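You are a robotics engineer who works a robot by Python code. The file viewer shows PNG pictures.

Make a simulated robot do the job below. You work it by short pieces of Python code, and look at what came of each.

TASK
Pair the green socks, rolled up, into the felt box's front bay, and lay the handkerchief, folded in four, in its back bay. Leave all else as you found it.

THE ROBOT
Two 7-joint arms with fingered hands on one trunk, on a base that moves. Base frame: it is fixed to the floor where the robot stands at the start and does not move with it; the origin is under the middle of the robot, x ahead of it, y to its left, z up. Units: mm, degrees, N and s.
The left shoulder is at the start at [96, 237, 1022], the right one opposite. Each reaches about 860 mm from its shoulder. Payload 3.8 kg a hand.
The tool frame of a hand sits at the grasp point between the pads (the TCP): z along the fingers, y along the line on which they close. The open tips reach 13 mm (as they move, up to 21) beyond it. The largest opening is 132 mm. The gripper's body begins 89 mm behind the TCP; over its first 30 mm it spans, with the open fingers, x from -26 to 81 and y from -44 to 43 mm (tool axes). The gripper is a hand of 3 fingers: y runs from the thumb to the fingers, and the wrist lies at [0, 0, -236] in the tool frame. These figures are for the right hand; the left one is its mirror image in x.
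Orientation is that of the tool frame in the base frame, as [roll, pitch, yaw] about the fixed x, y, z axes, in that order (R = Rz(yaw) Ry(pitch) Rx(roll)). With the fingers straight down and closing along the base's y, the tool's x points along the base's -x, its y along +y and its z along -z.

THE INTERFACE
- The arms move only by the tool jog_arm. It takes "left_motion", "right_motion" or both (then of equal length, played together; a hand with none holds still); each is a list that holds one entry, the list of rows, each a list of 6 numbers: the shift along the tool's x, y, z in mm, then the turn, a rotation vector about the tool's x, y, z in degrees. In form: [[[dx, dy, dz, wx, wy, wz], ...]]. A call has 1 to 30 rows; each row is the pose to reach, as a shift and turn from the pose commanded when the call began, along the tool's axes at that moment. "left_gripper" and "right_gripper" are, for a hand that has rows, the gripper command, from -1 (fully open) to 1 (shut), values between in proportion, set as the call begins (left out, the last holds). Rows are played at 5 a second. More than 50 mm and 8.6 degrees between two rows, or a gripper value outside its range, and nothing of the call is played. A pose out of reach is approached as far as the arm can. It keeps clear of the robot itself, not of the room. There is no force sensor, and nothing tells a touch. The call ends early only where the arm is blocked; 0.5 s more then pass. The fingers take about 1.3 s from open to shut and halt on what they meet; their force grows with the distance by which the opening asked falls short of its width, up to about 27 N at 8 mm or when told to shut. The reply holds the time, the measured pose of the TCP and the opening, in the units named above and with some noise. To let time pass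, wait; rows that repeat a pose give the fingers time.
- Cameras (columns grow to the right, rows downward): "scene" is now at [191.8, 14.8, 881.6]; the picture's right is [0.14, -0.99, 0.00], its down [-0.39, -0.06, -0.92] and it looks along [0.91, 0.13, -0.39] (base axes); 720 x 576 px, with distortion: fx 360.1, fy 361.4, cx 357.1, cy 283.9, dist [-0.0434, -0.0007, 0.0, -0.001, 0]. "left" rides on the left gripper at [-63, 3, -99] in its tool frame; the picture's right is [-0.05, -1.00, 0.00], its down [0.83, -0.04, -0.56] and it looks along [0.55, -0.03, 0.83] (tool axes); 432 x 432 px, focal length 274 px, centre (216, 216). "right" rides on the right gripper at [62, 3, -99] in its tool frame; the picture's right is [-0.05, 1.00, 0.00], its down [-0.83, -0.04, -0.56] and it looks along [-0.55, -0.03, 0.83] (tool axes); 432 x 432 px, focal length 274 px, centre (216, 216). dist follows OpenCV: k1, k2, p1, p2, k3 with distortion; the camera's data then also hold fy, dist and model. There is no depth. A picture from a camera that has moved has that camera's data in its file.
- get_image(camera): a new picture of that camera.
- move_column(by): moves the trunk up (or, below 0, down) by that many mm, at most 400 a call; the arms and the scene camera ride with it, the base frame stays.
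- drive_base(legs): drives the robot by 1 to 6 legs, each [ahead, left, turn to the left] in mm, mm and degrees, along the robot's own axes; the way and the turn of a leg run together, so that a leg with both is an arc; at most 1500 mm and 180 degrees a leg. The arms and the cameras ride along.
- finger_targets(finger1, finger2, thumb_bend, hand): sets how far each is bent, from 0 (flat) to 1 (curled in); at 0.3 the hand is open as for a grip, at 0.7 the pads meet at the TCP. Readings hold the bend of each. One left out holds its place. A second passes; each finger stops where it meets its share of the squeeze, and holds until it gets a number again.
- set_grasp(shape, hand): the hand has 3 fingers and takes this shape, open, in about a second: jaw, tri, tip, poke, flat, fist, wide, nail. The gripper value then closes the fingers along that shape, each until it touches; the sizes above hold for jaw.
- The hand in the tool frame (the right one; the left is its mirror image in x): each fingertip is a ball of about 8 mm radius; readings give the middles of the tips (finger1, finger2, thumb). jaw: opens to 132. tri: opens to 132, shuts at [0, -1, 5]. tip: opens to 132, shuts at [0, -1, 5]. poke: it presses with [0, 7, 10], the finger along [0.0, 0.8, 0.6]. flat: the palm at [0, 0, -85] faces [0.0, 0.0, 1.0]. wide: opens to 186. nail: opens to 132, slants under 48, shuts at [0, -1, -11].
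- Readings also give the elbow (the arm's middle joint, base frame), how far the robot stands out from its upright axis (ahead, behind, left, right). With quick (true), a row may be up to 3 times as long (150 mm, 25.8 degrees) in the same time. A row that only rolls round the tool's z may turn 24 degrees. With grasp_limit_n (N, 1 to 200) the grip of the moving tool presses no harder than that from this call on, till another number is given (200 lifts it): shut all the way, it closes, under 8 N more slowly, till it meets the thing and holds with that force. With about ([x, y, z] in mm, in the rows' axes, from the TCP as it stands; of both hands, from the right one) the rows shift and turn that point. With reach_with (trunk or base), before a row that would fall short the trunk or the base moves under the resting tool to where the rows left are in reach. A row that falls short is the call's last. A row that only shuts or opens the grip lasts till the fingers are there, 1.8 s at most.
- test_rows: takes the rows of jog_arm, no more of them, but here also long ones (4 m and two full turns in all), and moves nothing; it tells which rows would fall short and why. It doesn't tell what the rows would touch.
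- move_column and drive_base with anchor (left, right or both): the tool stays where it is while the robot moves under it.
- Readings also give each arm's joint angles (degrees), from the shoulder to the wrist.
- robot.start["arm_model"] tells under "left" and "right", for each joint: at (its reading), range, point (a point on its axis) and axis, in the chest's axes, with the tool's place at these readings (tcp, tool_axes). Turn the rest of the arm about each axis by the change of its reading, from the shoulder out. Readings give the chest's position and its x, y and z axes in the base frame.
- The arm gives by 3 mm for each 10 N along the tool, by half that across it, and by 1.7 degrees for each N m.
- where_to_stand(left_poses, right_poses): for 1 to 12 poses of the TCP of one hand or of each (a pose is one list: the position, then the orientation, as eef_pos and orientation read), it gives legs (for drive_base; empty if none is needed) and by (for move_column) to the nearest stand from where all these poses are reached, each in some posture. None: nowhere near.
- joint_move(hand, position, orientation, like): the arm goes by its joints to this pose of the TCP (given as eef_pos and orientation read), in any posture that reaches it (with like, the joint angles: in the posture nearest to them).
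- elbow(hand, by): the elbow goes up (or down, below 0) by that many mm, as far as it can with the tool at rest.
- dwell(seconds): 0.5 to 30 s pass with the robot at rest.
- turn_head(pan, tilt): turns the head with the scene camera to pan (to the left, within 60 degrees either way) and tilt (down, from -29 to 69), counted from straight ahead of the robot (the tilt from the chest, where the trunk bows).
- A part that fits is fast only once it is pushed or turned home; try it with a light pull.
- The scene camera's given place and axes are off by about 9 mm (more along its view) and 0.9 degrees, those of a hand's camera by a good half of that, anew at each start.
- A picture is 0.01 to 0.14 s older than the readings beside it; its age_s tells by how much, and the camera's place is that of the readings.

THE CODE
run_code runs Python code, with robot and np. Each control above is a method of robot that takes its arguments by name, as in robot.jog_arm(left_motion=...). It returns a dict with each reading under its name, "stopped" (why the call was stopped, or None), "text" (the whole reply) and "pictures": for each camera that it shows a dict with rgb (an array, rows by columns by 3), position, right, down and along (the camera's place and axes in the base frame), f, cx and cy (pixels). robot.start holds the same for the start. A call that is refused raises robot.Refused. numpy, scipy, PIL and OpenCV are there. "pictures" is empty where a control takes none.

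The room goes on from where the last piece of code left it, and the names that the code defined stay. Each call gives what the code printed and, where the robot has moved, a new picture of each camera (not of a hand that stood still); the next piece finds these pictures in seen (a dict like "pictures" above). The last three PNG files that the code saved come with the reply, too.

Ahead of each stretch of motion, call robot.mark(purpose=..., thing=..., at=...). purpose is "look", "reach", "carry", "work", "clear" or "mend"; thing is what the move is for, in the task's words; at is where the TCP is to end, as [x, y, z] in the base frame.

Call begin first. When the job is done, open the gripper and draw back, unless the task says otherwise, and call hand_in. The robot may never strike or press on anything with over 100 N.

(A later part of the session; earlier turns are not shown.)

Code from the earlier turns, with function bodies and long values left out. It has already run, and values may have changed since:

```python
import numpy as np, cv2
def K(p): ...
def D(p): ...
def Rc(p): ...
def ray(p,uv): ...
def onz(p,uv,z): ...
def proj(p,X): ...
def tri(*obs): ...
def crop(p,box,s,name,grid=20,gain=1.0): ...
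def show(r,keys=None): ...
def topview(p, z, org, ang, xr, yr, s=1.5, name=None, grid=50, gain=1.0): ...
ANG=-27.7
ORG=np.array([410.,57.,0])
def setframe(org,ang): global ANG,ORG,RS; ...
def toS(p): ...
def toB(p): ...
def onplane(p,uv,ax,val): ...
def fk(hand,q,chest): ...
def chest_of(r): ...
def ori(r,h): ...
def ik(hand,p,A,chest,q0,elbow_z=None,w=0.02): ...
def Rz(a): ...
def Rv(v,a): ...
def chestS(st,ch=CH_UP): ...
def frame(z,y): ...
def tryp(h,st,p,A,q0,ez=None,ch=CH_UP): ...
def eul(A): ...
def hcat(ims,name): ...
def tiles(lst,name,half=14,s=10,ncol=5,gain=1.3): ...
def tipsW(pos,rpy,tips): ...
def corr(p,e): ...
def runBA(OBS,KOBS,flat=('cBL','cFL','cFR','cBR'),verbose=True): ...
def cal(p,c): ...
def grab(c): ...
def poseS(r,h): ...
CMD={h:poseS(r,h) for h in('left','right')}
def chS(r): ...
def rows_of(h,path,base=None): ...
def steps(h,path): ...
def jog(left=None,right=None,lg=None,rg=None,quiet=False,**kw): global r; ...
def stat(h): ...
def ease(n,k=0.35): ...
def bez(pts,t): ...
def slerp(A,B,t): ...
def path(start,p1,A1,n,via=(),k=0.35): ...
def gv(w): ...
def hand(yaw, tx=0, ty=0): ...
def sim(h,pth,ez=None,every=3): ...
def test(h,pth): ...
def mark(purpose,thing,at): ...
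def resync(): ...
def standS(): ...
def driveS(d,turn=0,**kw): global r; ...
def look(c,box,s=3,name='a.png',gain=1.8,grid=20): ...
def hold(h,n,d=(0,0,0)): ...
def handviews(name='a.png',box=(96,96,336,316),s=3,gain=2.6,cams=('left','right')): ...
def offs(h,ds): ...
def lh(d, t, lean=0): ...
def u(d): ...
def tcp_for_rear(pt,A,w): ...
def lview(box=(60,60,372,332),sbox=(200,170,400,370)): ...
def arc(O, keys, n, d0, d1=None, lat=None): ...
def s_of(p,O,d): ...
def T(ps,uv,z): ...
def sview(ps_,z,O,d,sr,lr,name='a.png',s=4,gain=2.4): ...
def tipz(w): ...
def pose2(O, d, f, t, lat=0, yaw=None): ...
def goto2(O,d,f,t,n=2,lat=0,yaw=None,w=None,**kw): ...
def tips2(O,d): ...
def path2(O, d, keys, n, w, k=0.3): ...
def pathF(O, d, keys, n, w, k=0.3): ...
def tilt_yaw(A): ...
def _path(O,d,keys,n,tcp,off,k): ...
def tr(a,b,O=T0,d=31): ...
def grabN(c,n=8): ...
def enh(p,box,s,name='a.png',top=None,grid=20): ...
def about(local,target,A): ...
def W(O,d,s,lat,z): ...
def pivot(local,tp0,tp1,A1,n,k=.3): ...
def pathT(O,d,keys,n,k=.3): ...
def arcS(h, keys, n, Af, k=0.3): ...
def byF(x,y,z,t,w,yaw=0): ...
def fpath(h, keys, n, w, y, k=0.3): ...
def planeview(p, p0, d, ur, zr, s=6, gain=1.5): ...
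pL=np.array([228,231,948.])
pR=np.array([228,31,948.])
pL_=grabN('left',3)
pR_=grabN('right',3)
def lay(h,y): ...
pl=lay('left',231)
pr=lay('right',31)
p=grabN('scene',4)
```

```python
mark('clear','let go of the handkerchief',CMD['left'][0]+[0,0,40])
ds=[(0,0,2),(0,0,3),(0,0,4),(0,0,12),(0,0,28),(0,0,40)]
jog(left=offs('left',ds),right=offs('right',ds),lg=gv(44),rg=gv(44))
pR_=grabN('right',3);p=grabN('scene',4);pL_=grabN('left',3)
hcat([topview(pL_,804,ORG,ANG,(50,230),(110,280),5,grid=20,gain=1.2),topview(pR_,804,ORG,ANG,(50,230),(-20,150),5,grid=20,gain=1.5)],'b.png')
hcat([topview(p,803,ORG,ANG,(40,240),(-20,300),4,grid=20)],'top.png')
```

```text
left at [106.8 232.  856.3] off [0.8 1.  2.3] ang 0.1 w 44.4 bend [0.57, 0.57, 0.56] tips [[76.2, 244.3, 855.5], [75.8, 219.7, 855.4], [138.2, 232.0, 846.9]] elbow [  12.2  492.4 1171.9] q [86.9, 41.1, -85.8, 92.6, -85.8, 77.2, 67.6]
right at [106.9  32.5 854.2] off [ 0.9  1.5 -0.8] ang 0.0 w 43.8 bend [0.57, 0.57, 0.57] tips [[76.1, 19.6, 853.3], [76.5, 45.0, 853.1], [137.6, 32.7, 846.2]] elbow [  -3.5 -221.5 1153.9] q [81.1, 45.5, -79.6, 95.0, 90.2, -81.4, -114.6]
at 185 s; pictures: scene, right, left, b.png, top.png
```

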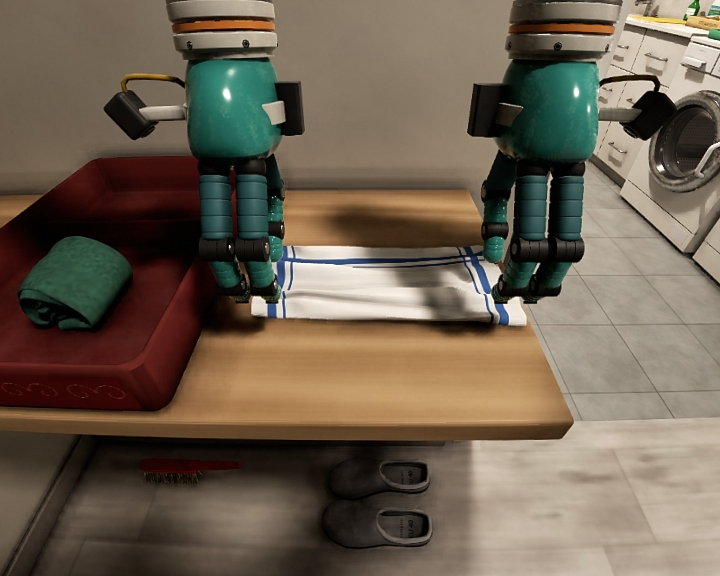

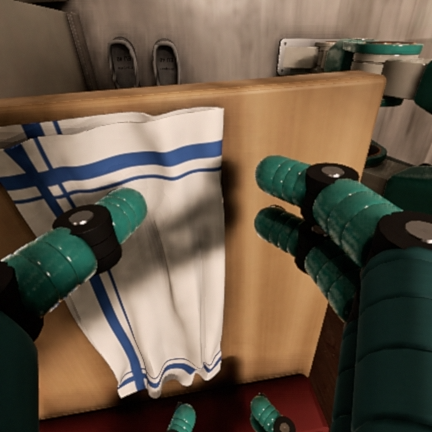

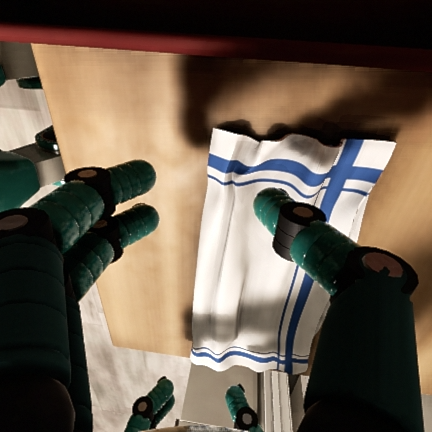

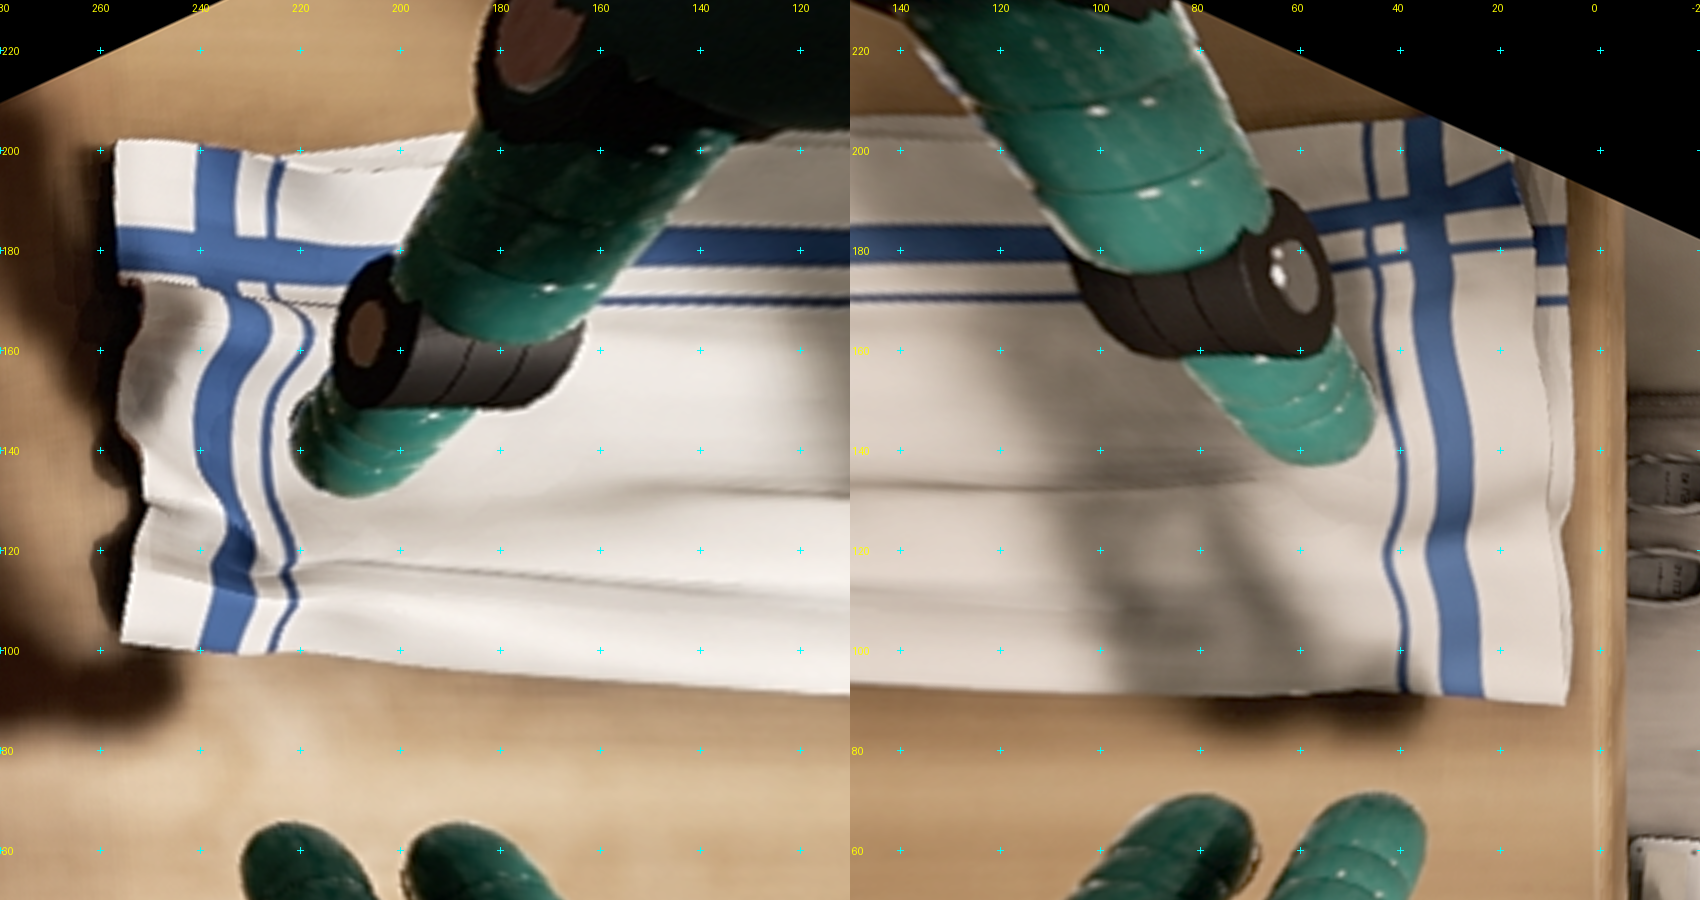

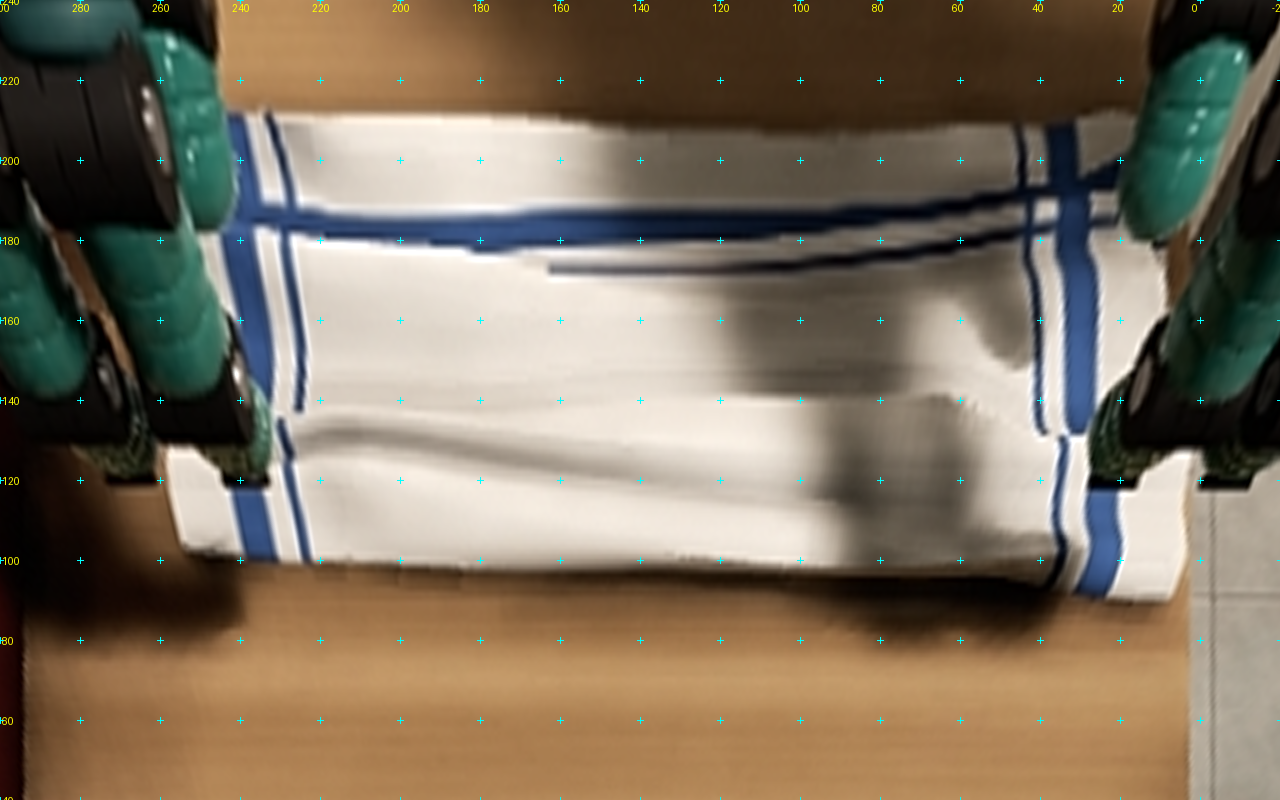

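```python
pL=np.array([149,131,840.]);AL=lh(90.5,0)
pl=path(CMD['left'],pL,AL,15,via=[[120,215,875],[149,140,875]],k=.25)
pr=path(CMD['right'],np.array([125,-85,900.]),lh(0,-3),8,via=[[108,10,890]]);pr=pr+[pr[-1]]*7
print(steps('left',pl),steps('right',pr));test('left',pl);test('right',pr)
# test the whole later path too
fut=pl[-1:]+[(np.array([149,131,813.]),AL),(np.array([149,135,985.]),AL),(np.array([275,260,1000.]),lh(90,0)),(np.array([275,320,950.]),lh(90,0)),(np.array([275,380,900.]),lh(90,8)),(np.array([275,455,826.]),lh(90,18))]
test('left',fut)
try: print(sim('left',fut))
except Exception as e: print(e)
```

```text
[10.7  6.8] [21.1  1.6]
every row is in reach
left fingertips at the last pose, as now bent (base frame): [[578.0, 85.0, 837.0], [599.0, 74.0, 837.0], [617.0, 134.0, 838.0]]
every row is in reach
right fingertips at the last pose, as now bent (base frame): [[448.0, -71.0, 893.0], [459.0, -49.0, 893.0], [507.0, -89.0, 897.0]]
every row is in reach
left fingertips at the last pose, as now bent (base frame): [[841.0, 311.0, 832.0], [863.0, 300.0, 832.0], [880.0, 358.0, 814.0]]
0 [149. 131. 840.] err 0.0 0.0 [ 89.3  23.4 -85.9  75.9 -92.8  75.  161.2] elbow [  26.   392.1 1154.7]
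3 [ 275.  260. 1000.] err 0.0 0.0 [ 99.3  32.8 -78.4  51.5 -82.6  90.2 129. ] elbow [  25.1  424.3 1231.5]
6 [275. 455. 826.] err 0.0 0.0 [ 73.6  45.5 -69.9  38.3 -73.6  75.   92. ] elbow [ -15.5  532.  1121.9]
None
at 185 s; pictures: scene
```

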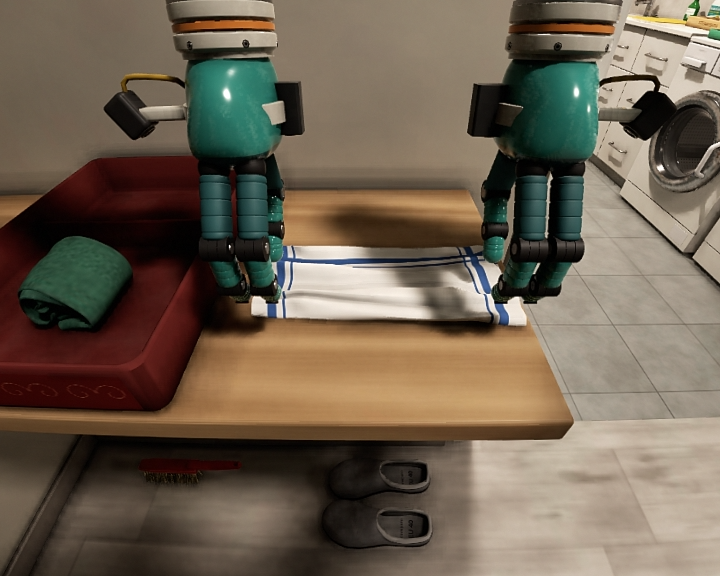

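```python
mark('reach','handkerchief, at its middle for the second fold',pL)
jog(left=pl,right=pr,lg=gv(34),rg=gv(60))
pR_=grabN('right',3);p=grabN('scene',4);pL_=grabN('left',3)
topview(pL_,804,ORG,ANG,(60,240),(-20,280),5,grid=20,gain=1.2).save('b.png')
topview(p,803,ORG,ANG,(60,240),(-20,280),5,grid=20).save('top.png')
```

```text
left at [149.3 132.5 841. ] off [0.3 1.5 1. ] ang 0.3 w 34.5 bend [0.6, 0.6, 0.59] tips [[137.7, 108.5, 835.4], [161.8, 108.0, 835.6], [149.0, 158.2, 837.8]] elbow [  28.   391.2 1158.6] q [90.5, 23.8, -87.7, 76.4, -91.2, 73.6, 161.3]
right at [125.9 -83.4 899.4] off [ 0.9  1.6 -0.6] ang 0.2 w 59.2 bend [0.52, 0.52, 0.52] tips [[88.9, -95.1, 891.9], [87.9, -72.1, 892.6], [165.4, -84.0, 897.8]] elbow [ -63.4 -317.5 1197.7] q [79.6, 67.0, -77.3, 108.3, 85.3, -76.4, -120.9]
at 188 s; pictures: scene, right, left, b.png, top.png
```

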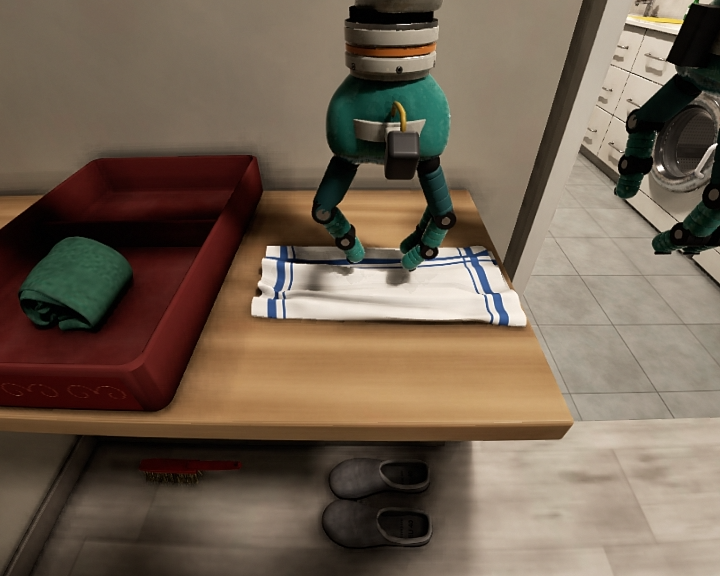

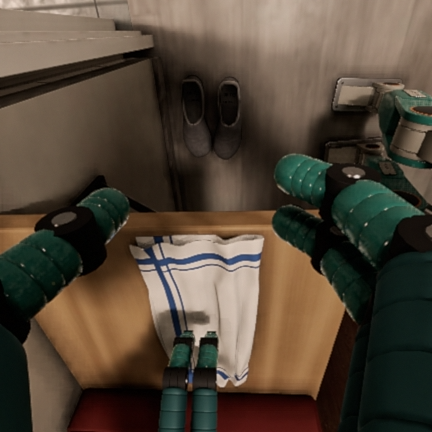

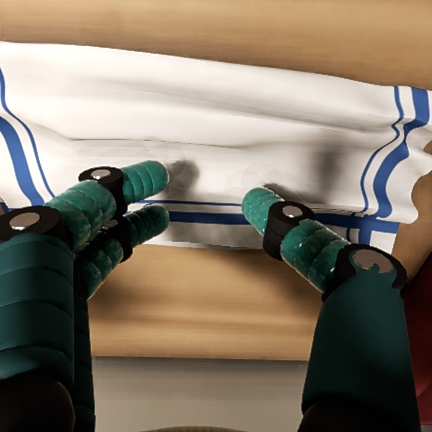

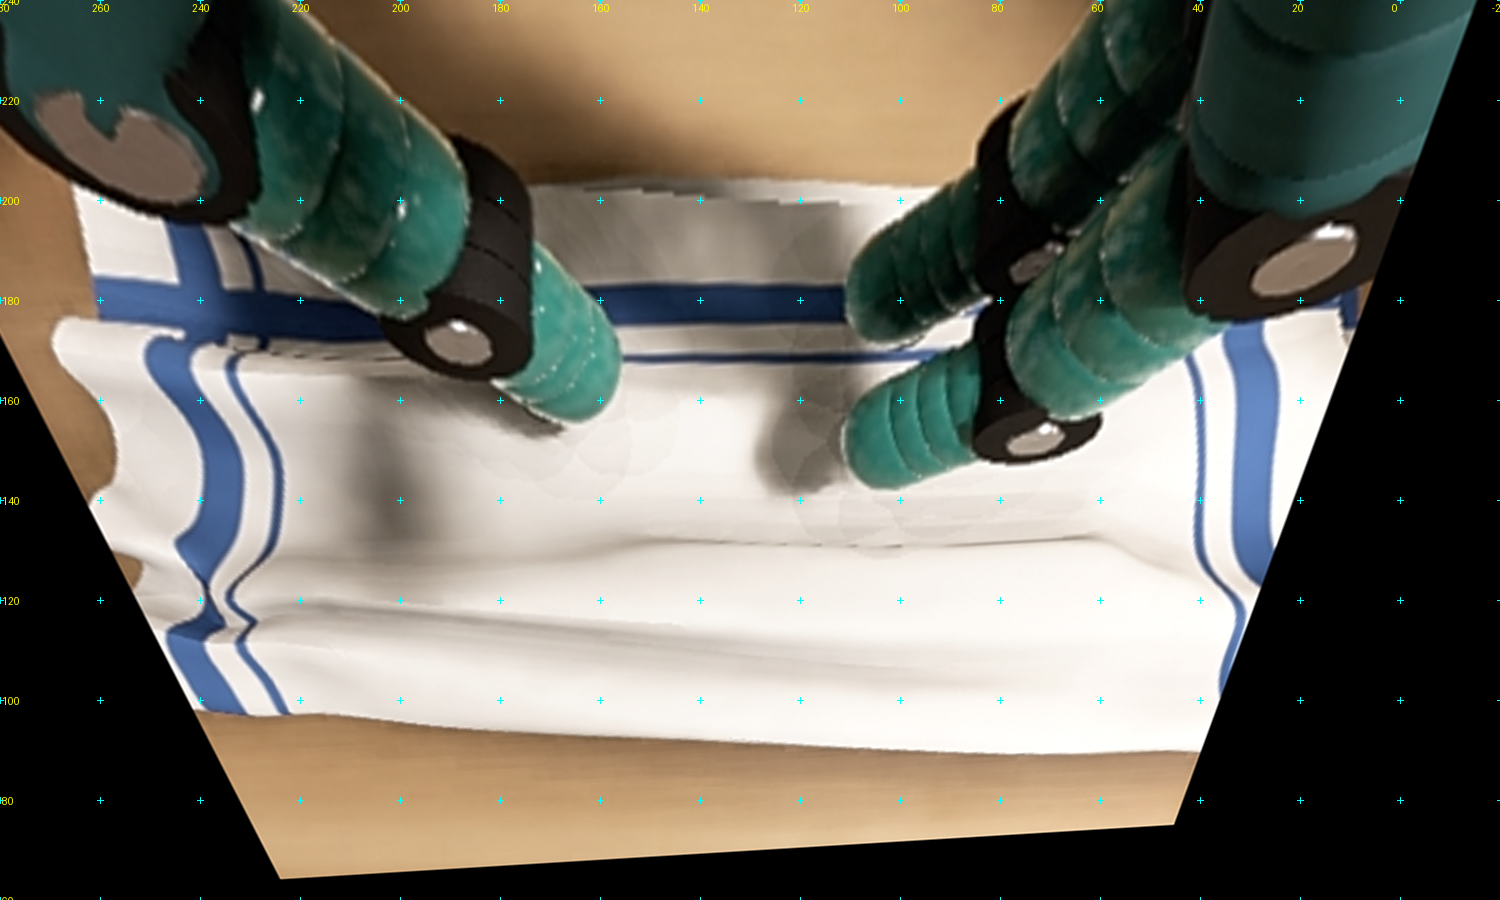

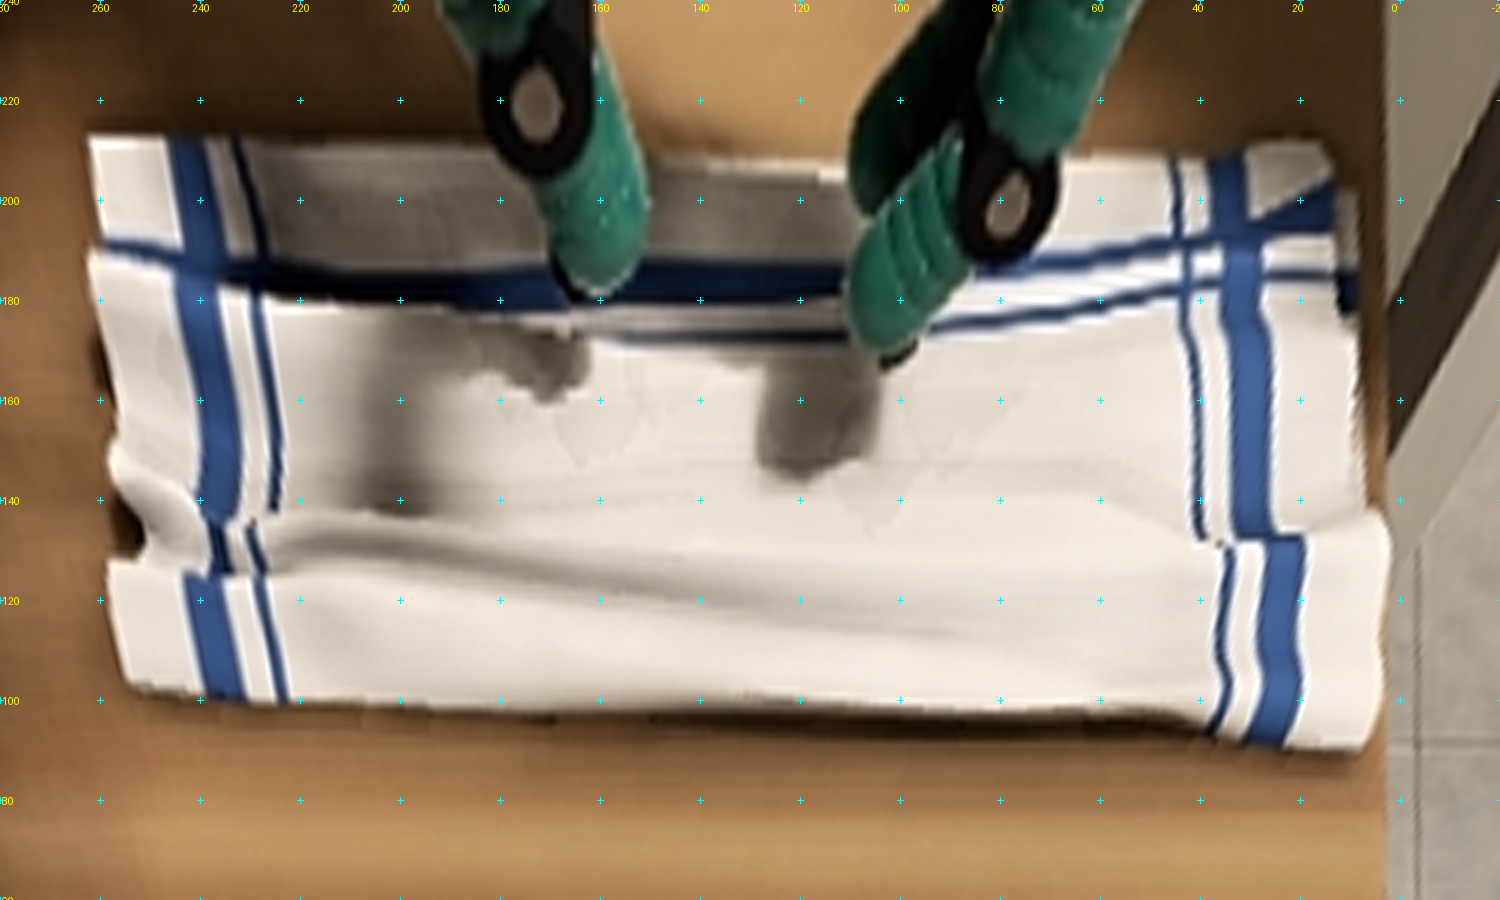

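```python
pL=np.array([147,129.5,812.3]);AL=lh(90.5,1.8)
jog(left=path(CMD['left'],pL,AL,5))
jog(left=offs('left',[(0,0,-.5),(0,0,-.5),(0,0,-.5),(0,0,-.5)]),lg=1)
ps=handviews('a.png',(0,0,432,432),2,1.3)
mark('work','fold the handkerchief a second time',[150,131,875])
jog(left=path(CMD['left'],np.array([150,131,875.]),lh(90.5,0),6))
ps=handviews('b.png',(0,0,432,432),2,1.3)
```

```text
left at [148.1 132.2 815.9] off [1.1 2.7 3.6] ang 0.3 w 34.5 bend [0.6, 0.6, 0.59] tips [[136.4, 108.1, 810.9], [160.6, 107.6, 811.1], [147.8, 157.8, 812.1]] elbow [  25.3  394.9 1145.2] q [87.8, 23.1, -88.5, 75.0, -92.9, 70.6, 160.5]
left at [148.  128.9 815.2] off [ 1.  -0.6  3.4] ang 0.3 w 4.0 bend [0.69, 0.7, 0.67] tips [[136.2, 119.3, 810.8], [159.6, 120.5, 809.2], [147.9, 141.9, 810.6]] elbow [  24.   390.8 1145.1] q [87.9, 22.9, -88.4, 74.8, -92.9, 70.5, 160.4]
left at [150.9 133.2 876. ] off [0.9 2.2 1. ] ang 0.2 w 0.2 bend [0.71, 0.72, 0.7] tips [[138.5, 129.1, 871.6], [163.1, 130.4, 870.0], [150.9, 143.3, 871.4]] elbow [  29.8  398.4 1178.4] q [93.2, 25.7, -85.7, 78.1, -88.8, 76.7, 161.3]
at 192 s; pictures: scene, left, a.png, b.png
```

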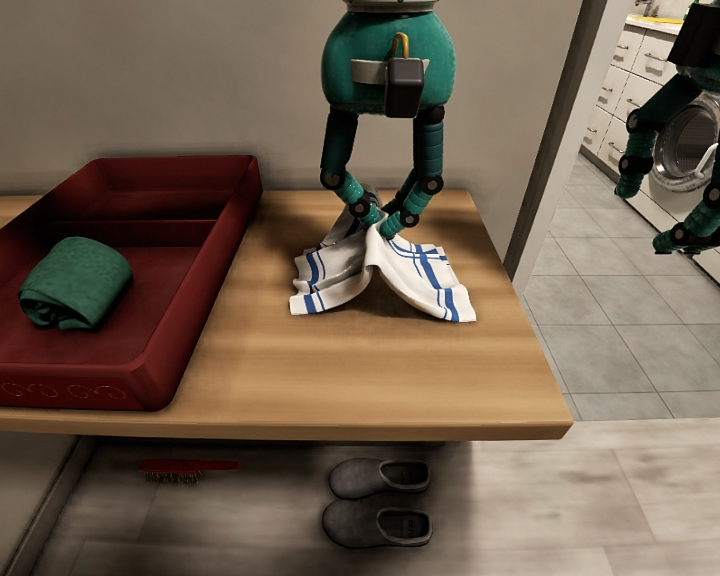

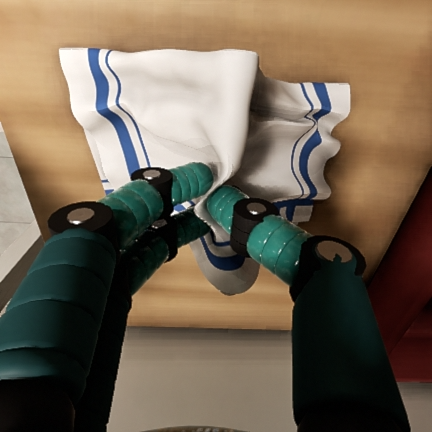

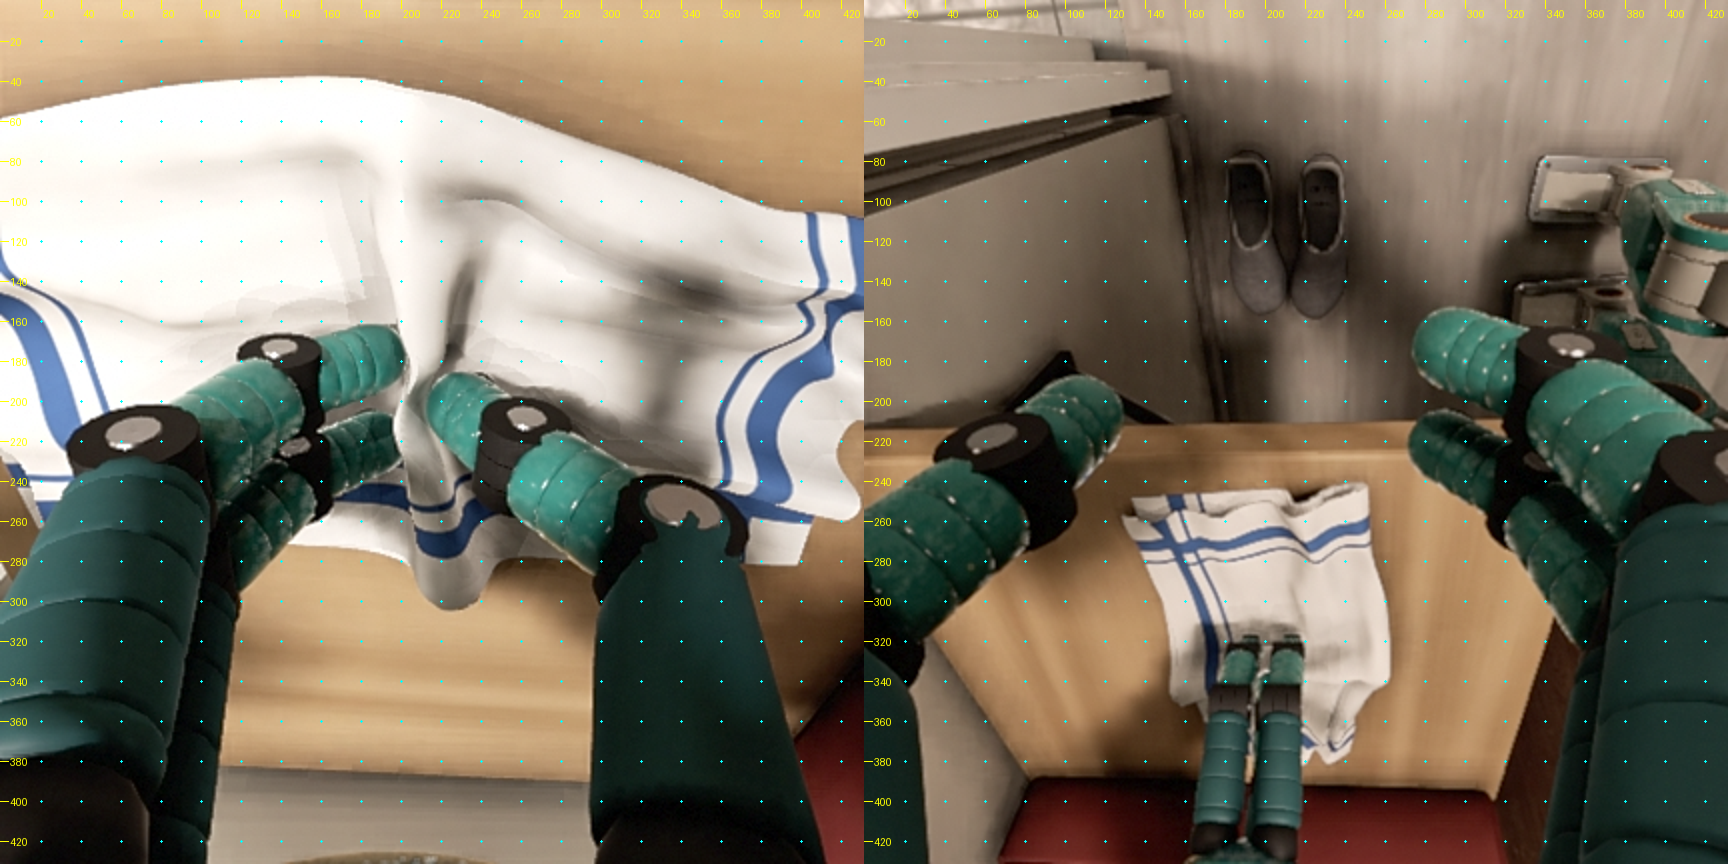

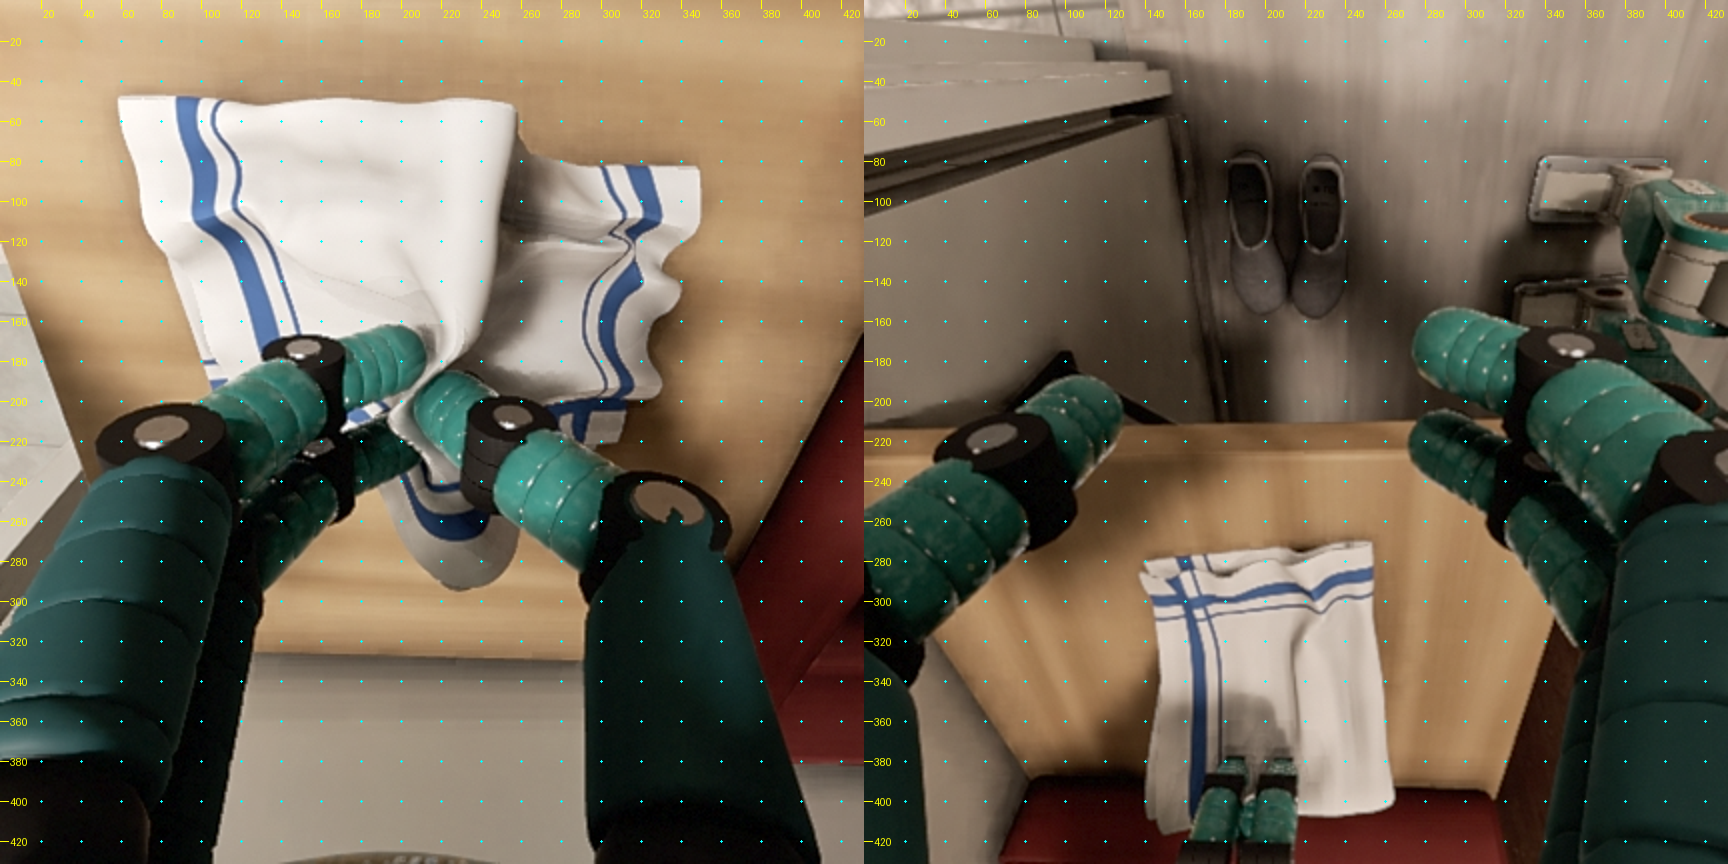

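```python
pL=np.array([200,175,992.])
pl=path(CMD['left'],pL,lh(90,0),9,via=[[150,131,975]])
mark('carry','handkerchief to the back bay',pL)
jog(left=pl)
ps=handviews('b.png',(0,0,432,432),2,1.3)
p=grabN('scene',4);crop(p,(230,0,470,240),4,'a.png')
```

```text
left at [202.9 176.8 994.3] off [2.9 1.8 2.3] ang 0.2 w 0.2 bend [0.71, 0.72, 0.7] tips [[190.5, 172.8, 989.9], [215.2, 174.0, 988.3], [203.0, 187.0, 989.7]] elbow [  25.8  420.1 1239.7] q [101.3, 32.2, -79.8, 71.5, -81.1, 87.0, 149.5]
at 196 s; pictures: scene, left, b.png, a.png
```

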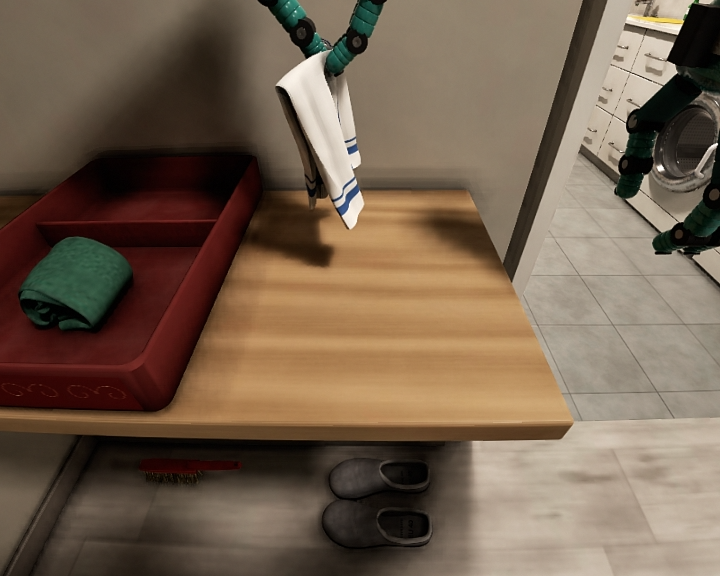

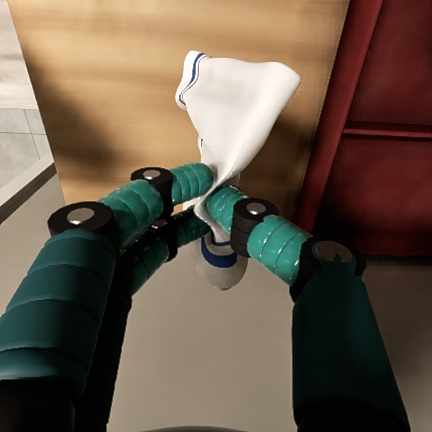

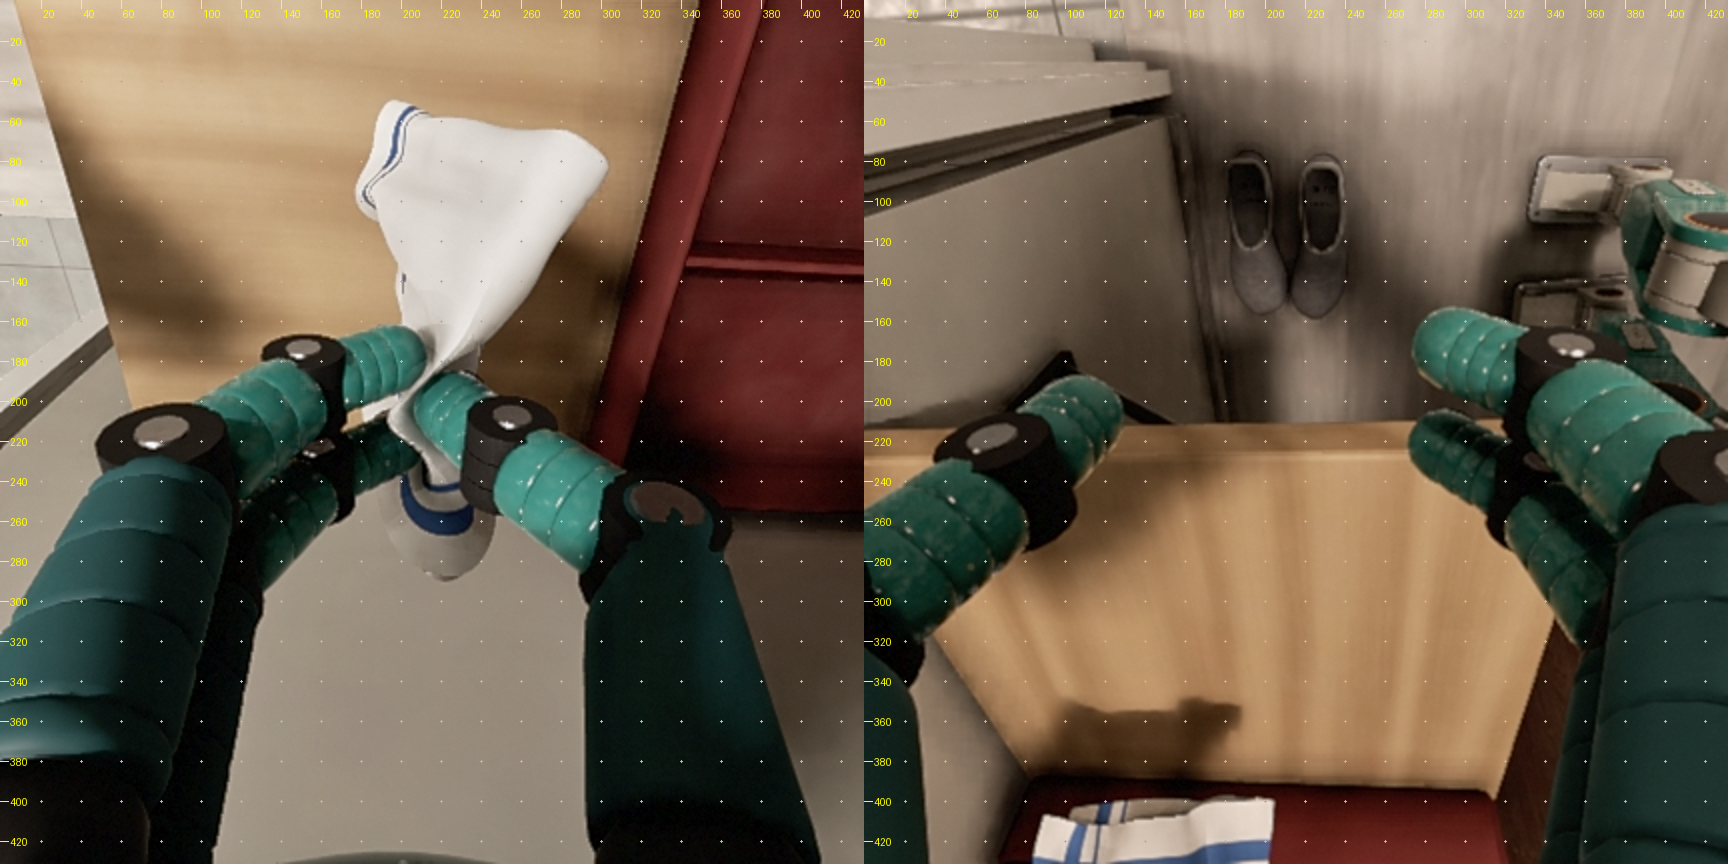

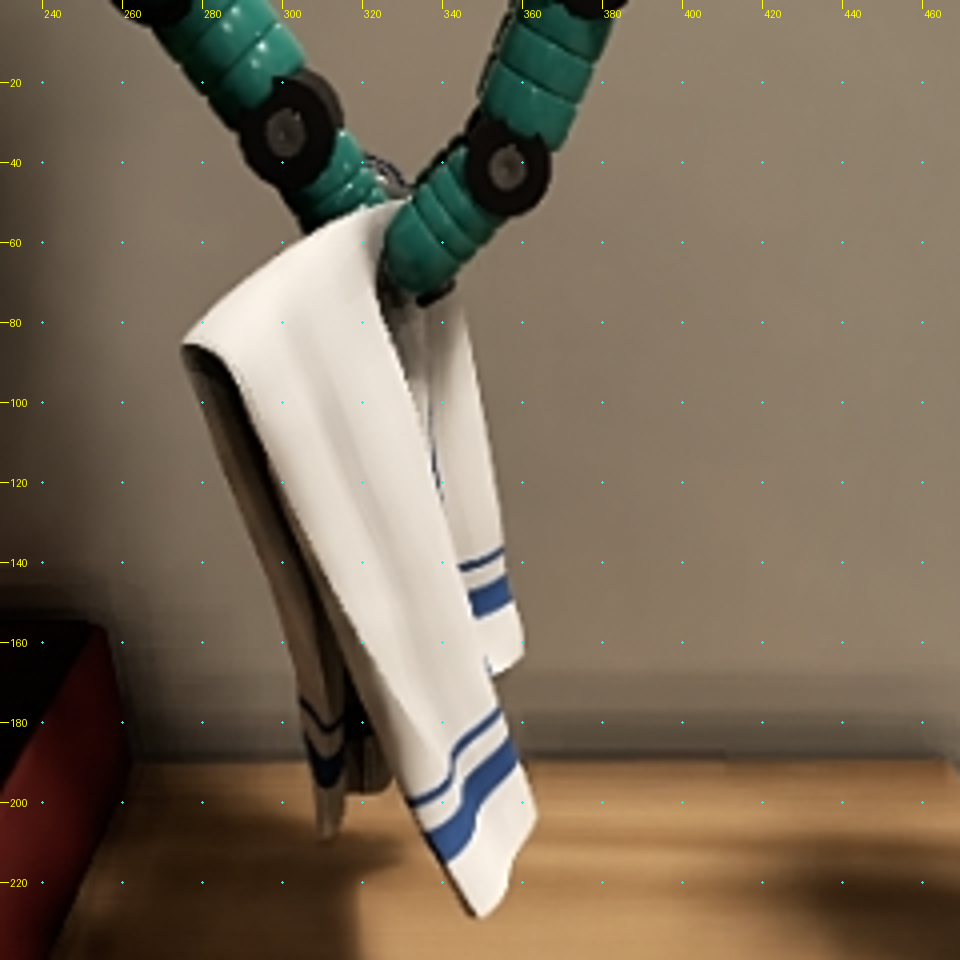

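```python
pL_=grabN('left',4);pR_=grabN('right',4)
def t3(*a):
    x,e=tri(*a);return toS(x).round(1),e
print('R front',t3((p,(350,228)),(pL_,(195,50))),t3((p,(350,228)),(pR_,(203,400))))
print('R back',t3((p,(360,163)),(pR_,(88,407))))
print('nose top',t3((p,(275,86)),(pL_,(303,82))))
crop(pR_,(70,385,220,432),10,'a.png',gain=1.5)
hcat([topview(pL_,841,ORG,ANG,(150,370),(270,450),4,grid=20,gain=2.2),topview(pL_,808,ORG,ANG,(150,370),(270,450),4,grid=20,gain=2.2)],'b.png')
crop(p,(0,130,280,300),5,'c.png',gain=2.2)
```

```text
R front (array([143.6, 164. , 870. ]), [1.1, 1.1]) (array([148.1, 163.3, 867.8]), [0.5, 0.5])
R back (array([258.8, 154.9, 880.7]), [0.5, 0.5])
nose top (array([146.2, 212.2, 982.9]), [0.7, 0.7])
at 196 s; pictures: a.png, b.png, c.png
```

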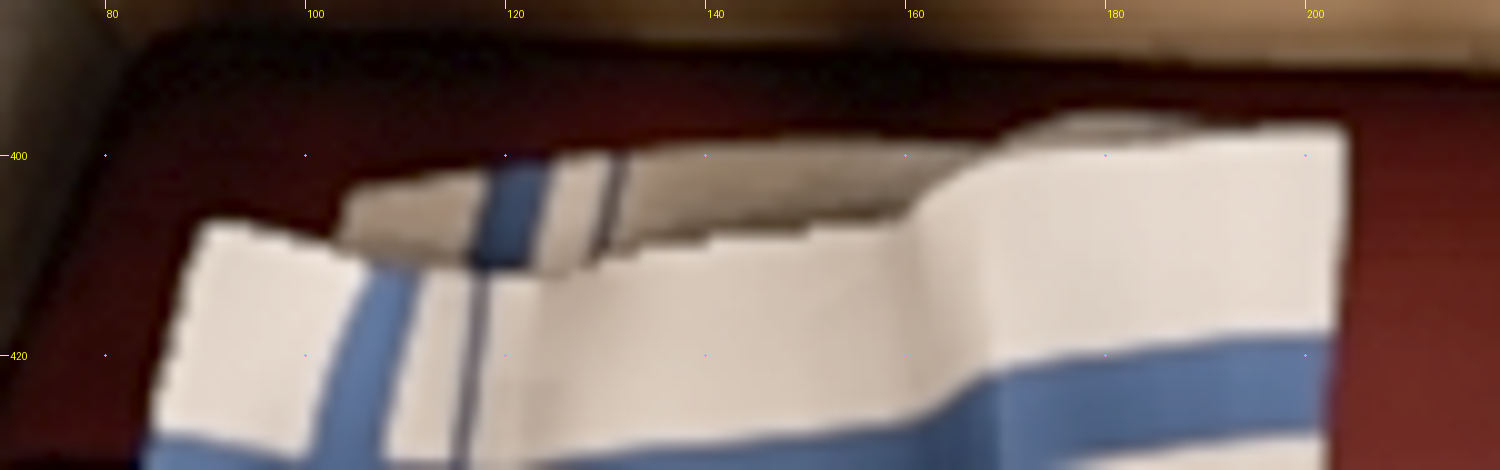

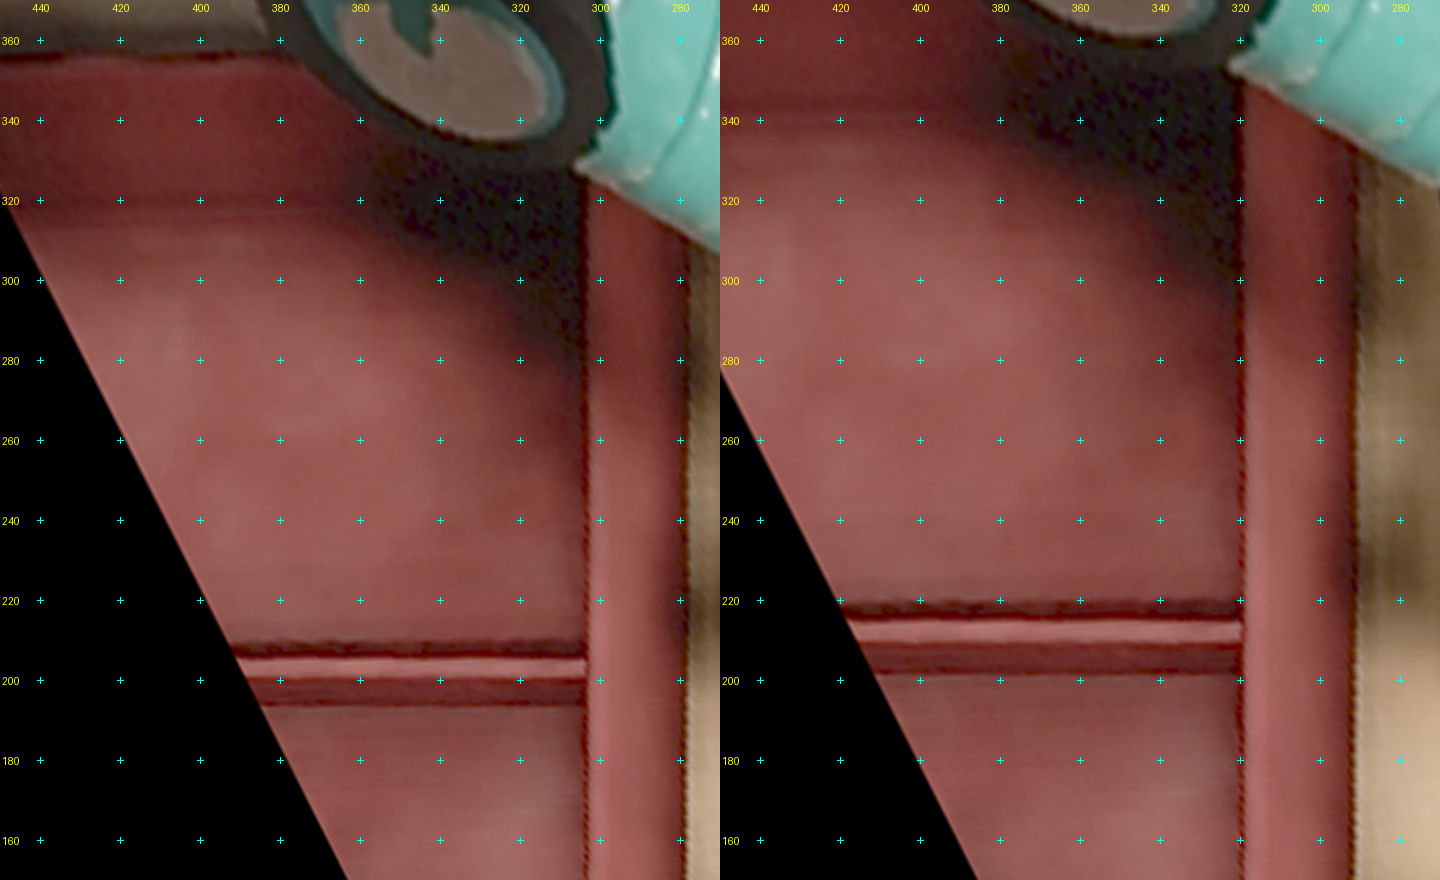

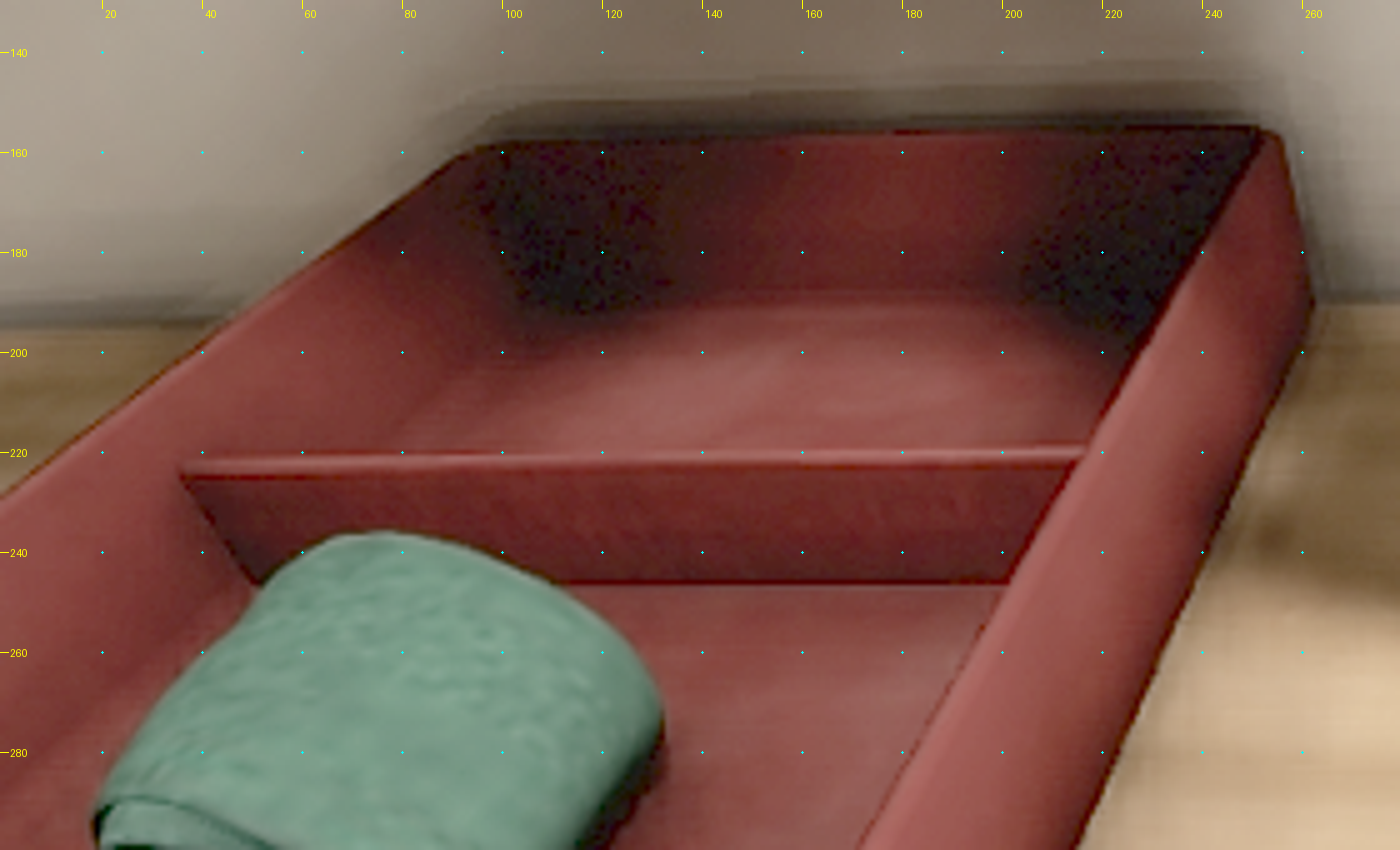

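```python
x0,y0,z0=CMD['left'][0]
keys=[(x0,y0,z0,0),(255,215,984,0),(273,262,970,0),(273.5,310,954,1),(273.5,370,922,4),(273.5,410,893,7)]
pl=arcS('left',keys,18,lambda t:lh(90,t),k=.25)
print(steps('left',pl));test('left',pl)
mark('carry','handkerchief into the back bay',[273.5,447,826])
jog(left=pl)
pL_=grabN('left',3);p=grabN('scene',4)
crop(pL_,(0,0,432,432),2,'a.png',gain=1.5);crop(p,(40,60,320,280),4,'b.png',gain=1.6)
```

```text
[18.5  0.9]
every row is in reach
left fingertips at the last pose, as now bent (base frame): [[831.0, 295.0, 890.0], [852.0, 285.0, 889.0], [848.0, 302.0, 889.0]]
left at [273.4 411.8 893.8] off [-0.1  1.8  0.8] ang 0.2 w 0.2 bend [0.71, 0.72, 0.7] tips [[261.0, 407.3, 889.9], [285.6, 408.3, 888.2], [273.5, 421.3, 888.0]] elbow [  -5.7  534.4 1175.4] q [83.8, 48.8, -78.2, 56.1, -79.8, 77.7, 112.7]
at 200 s; pictures: scene, left, a.png, b.png
```

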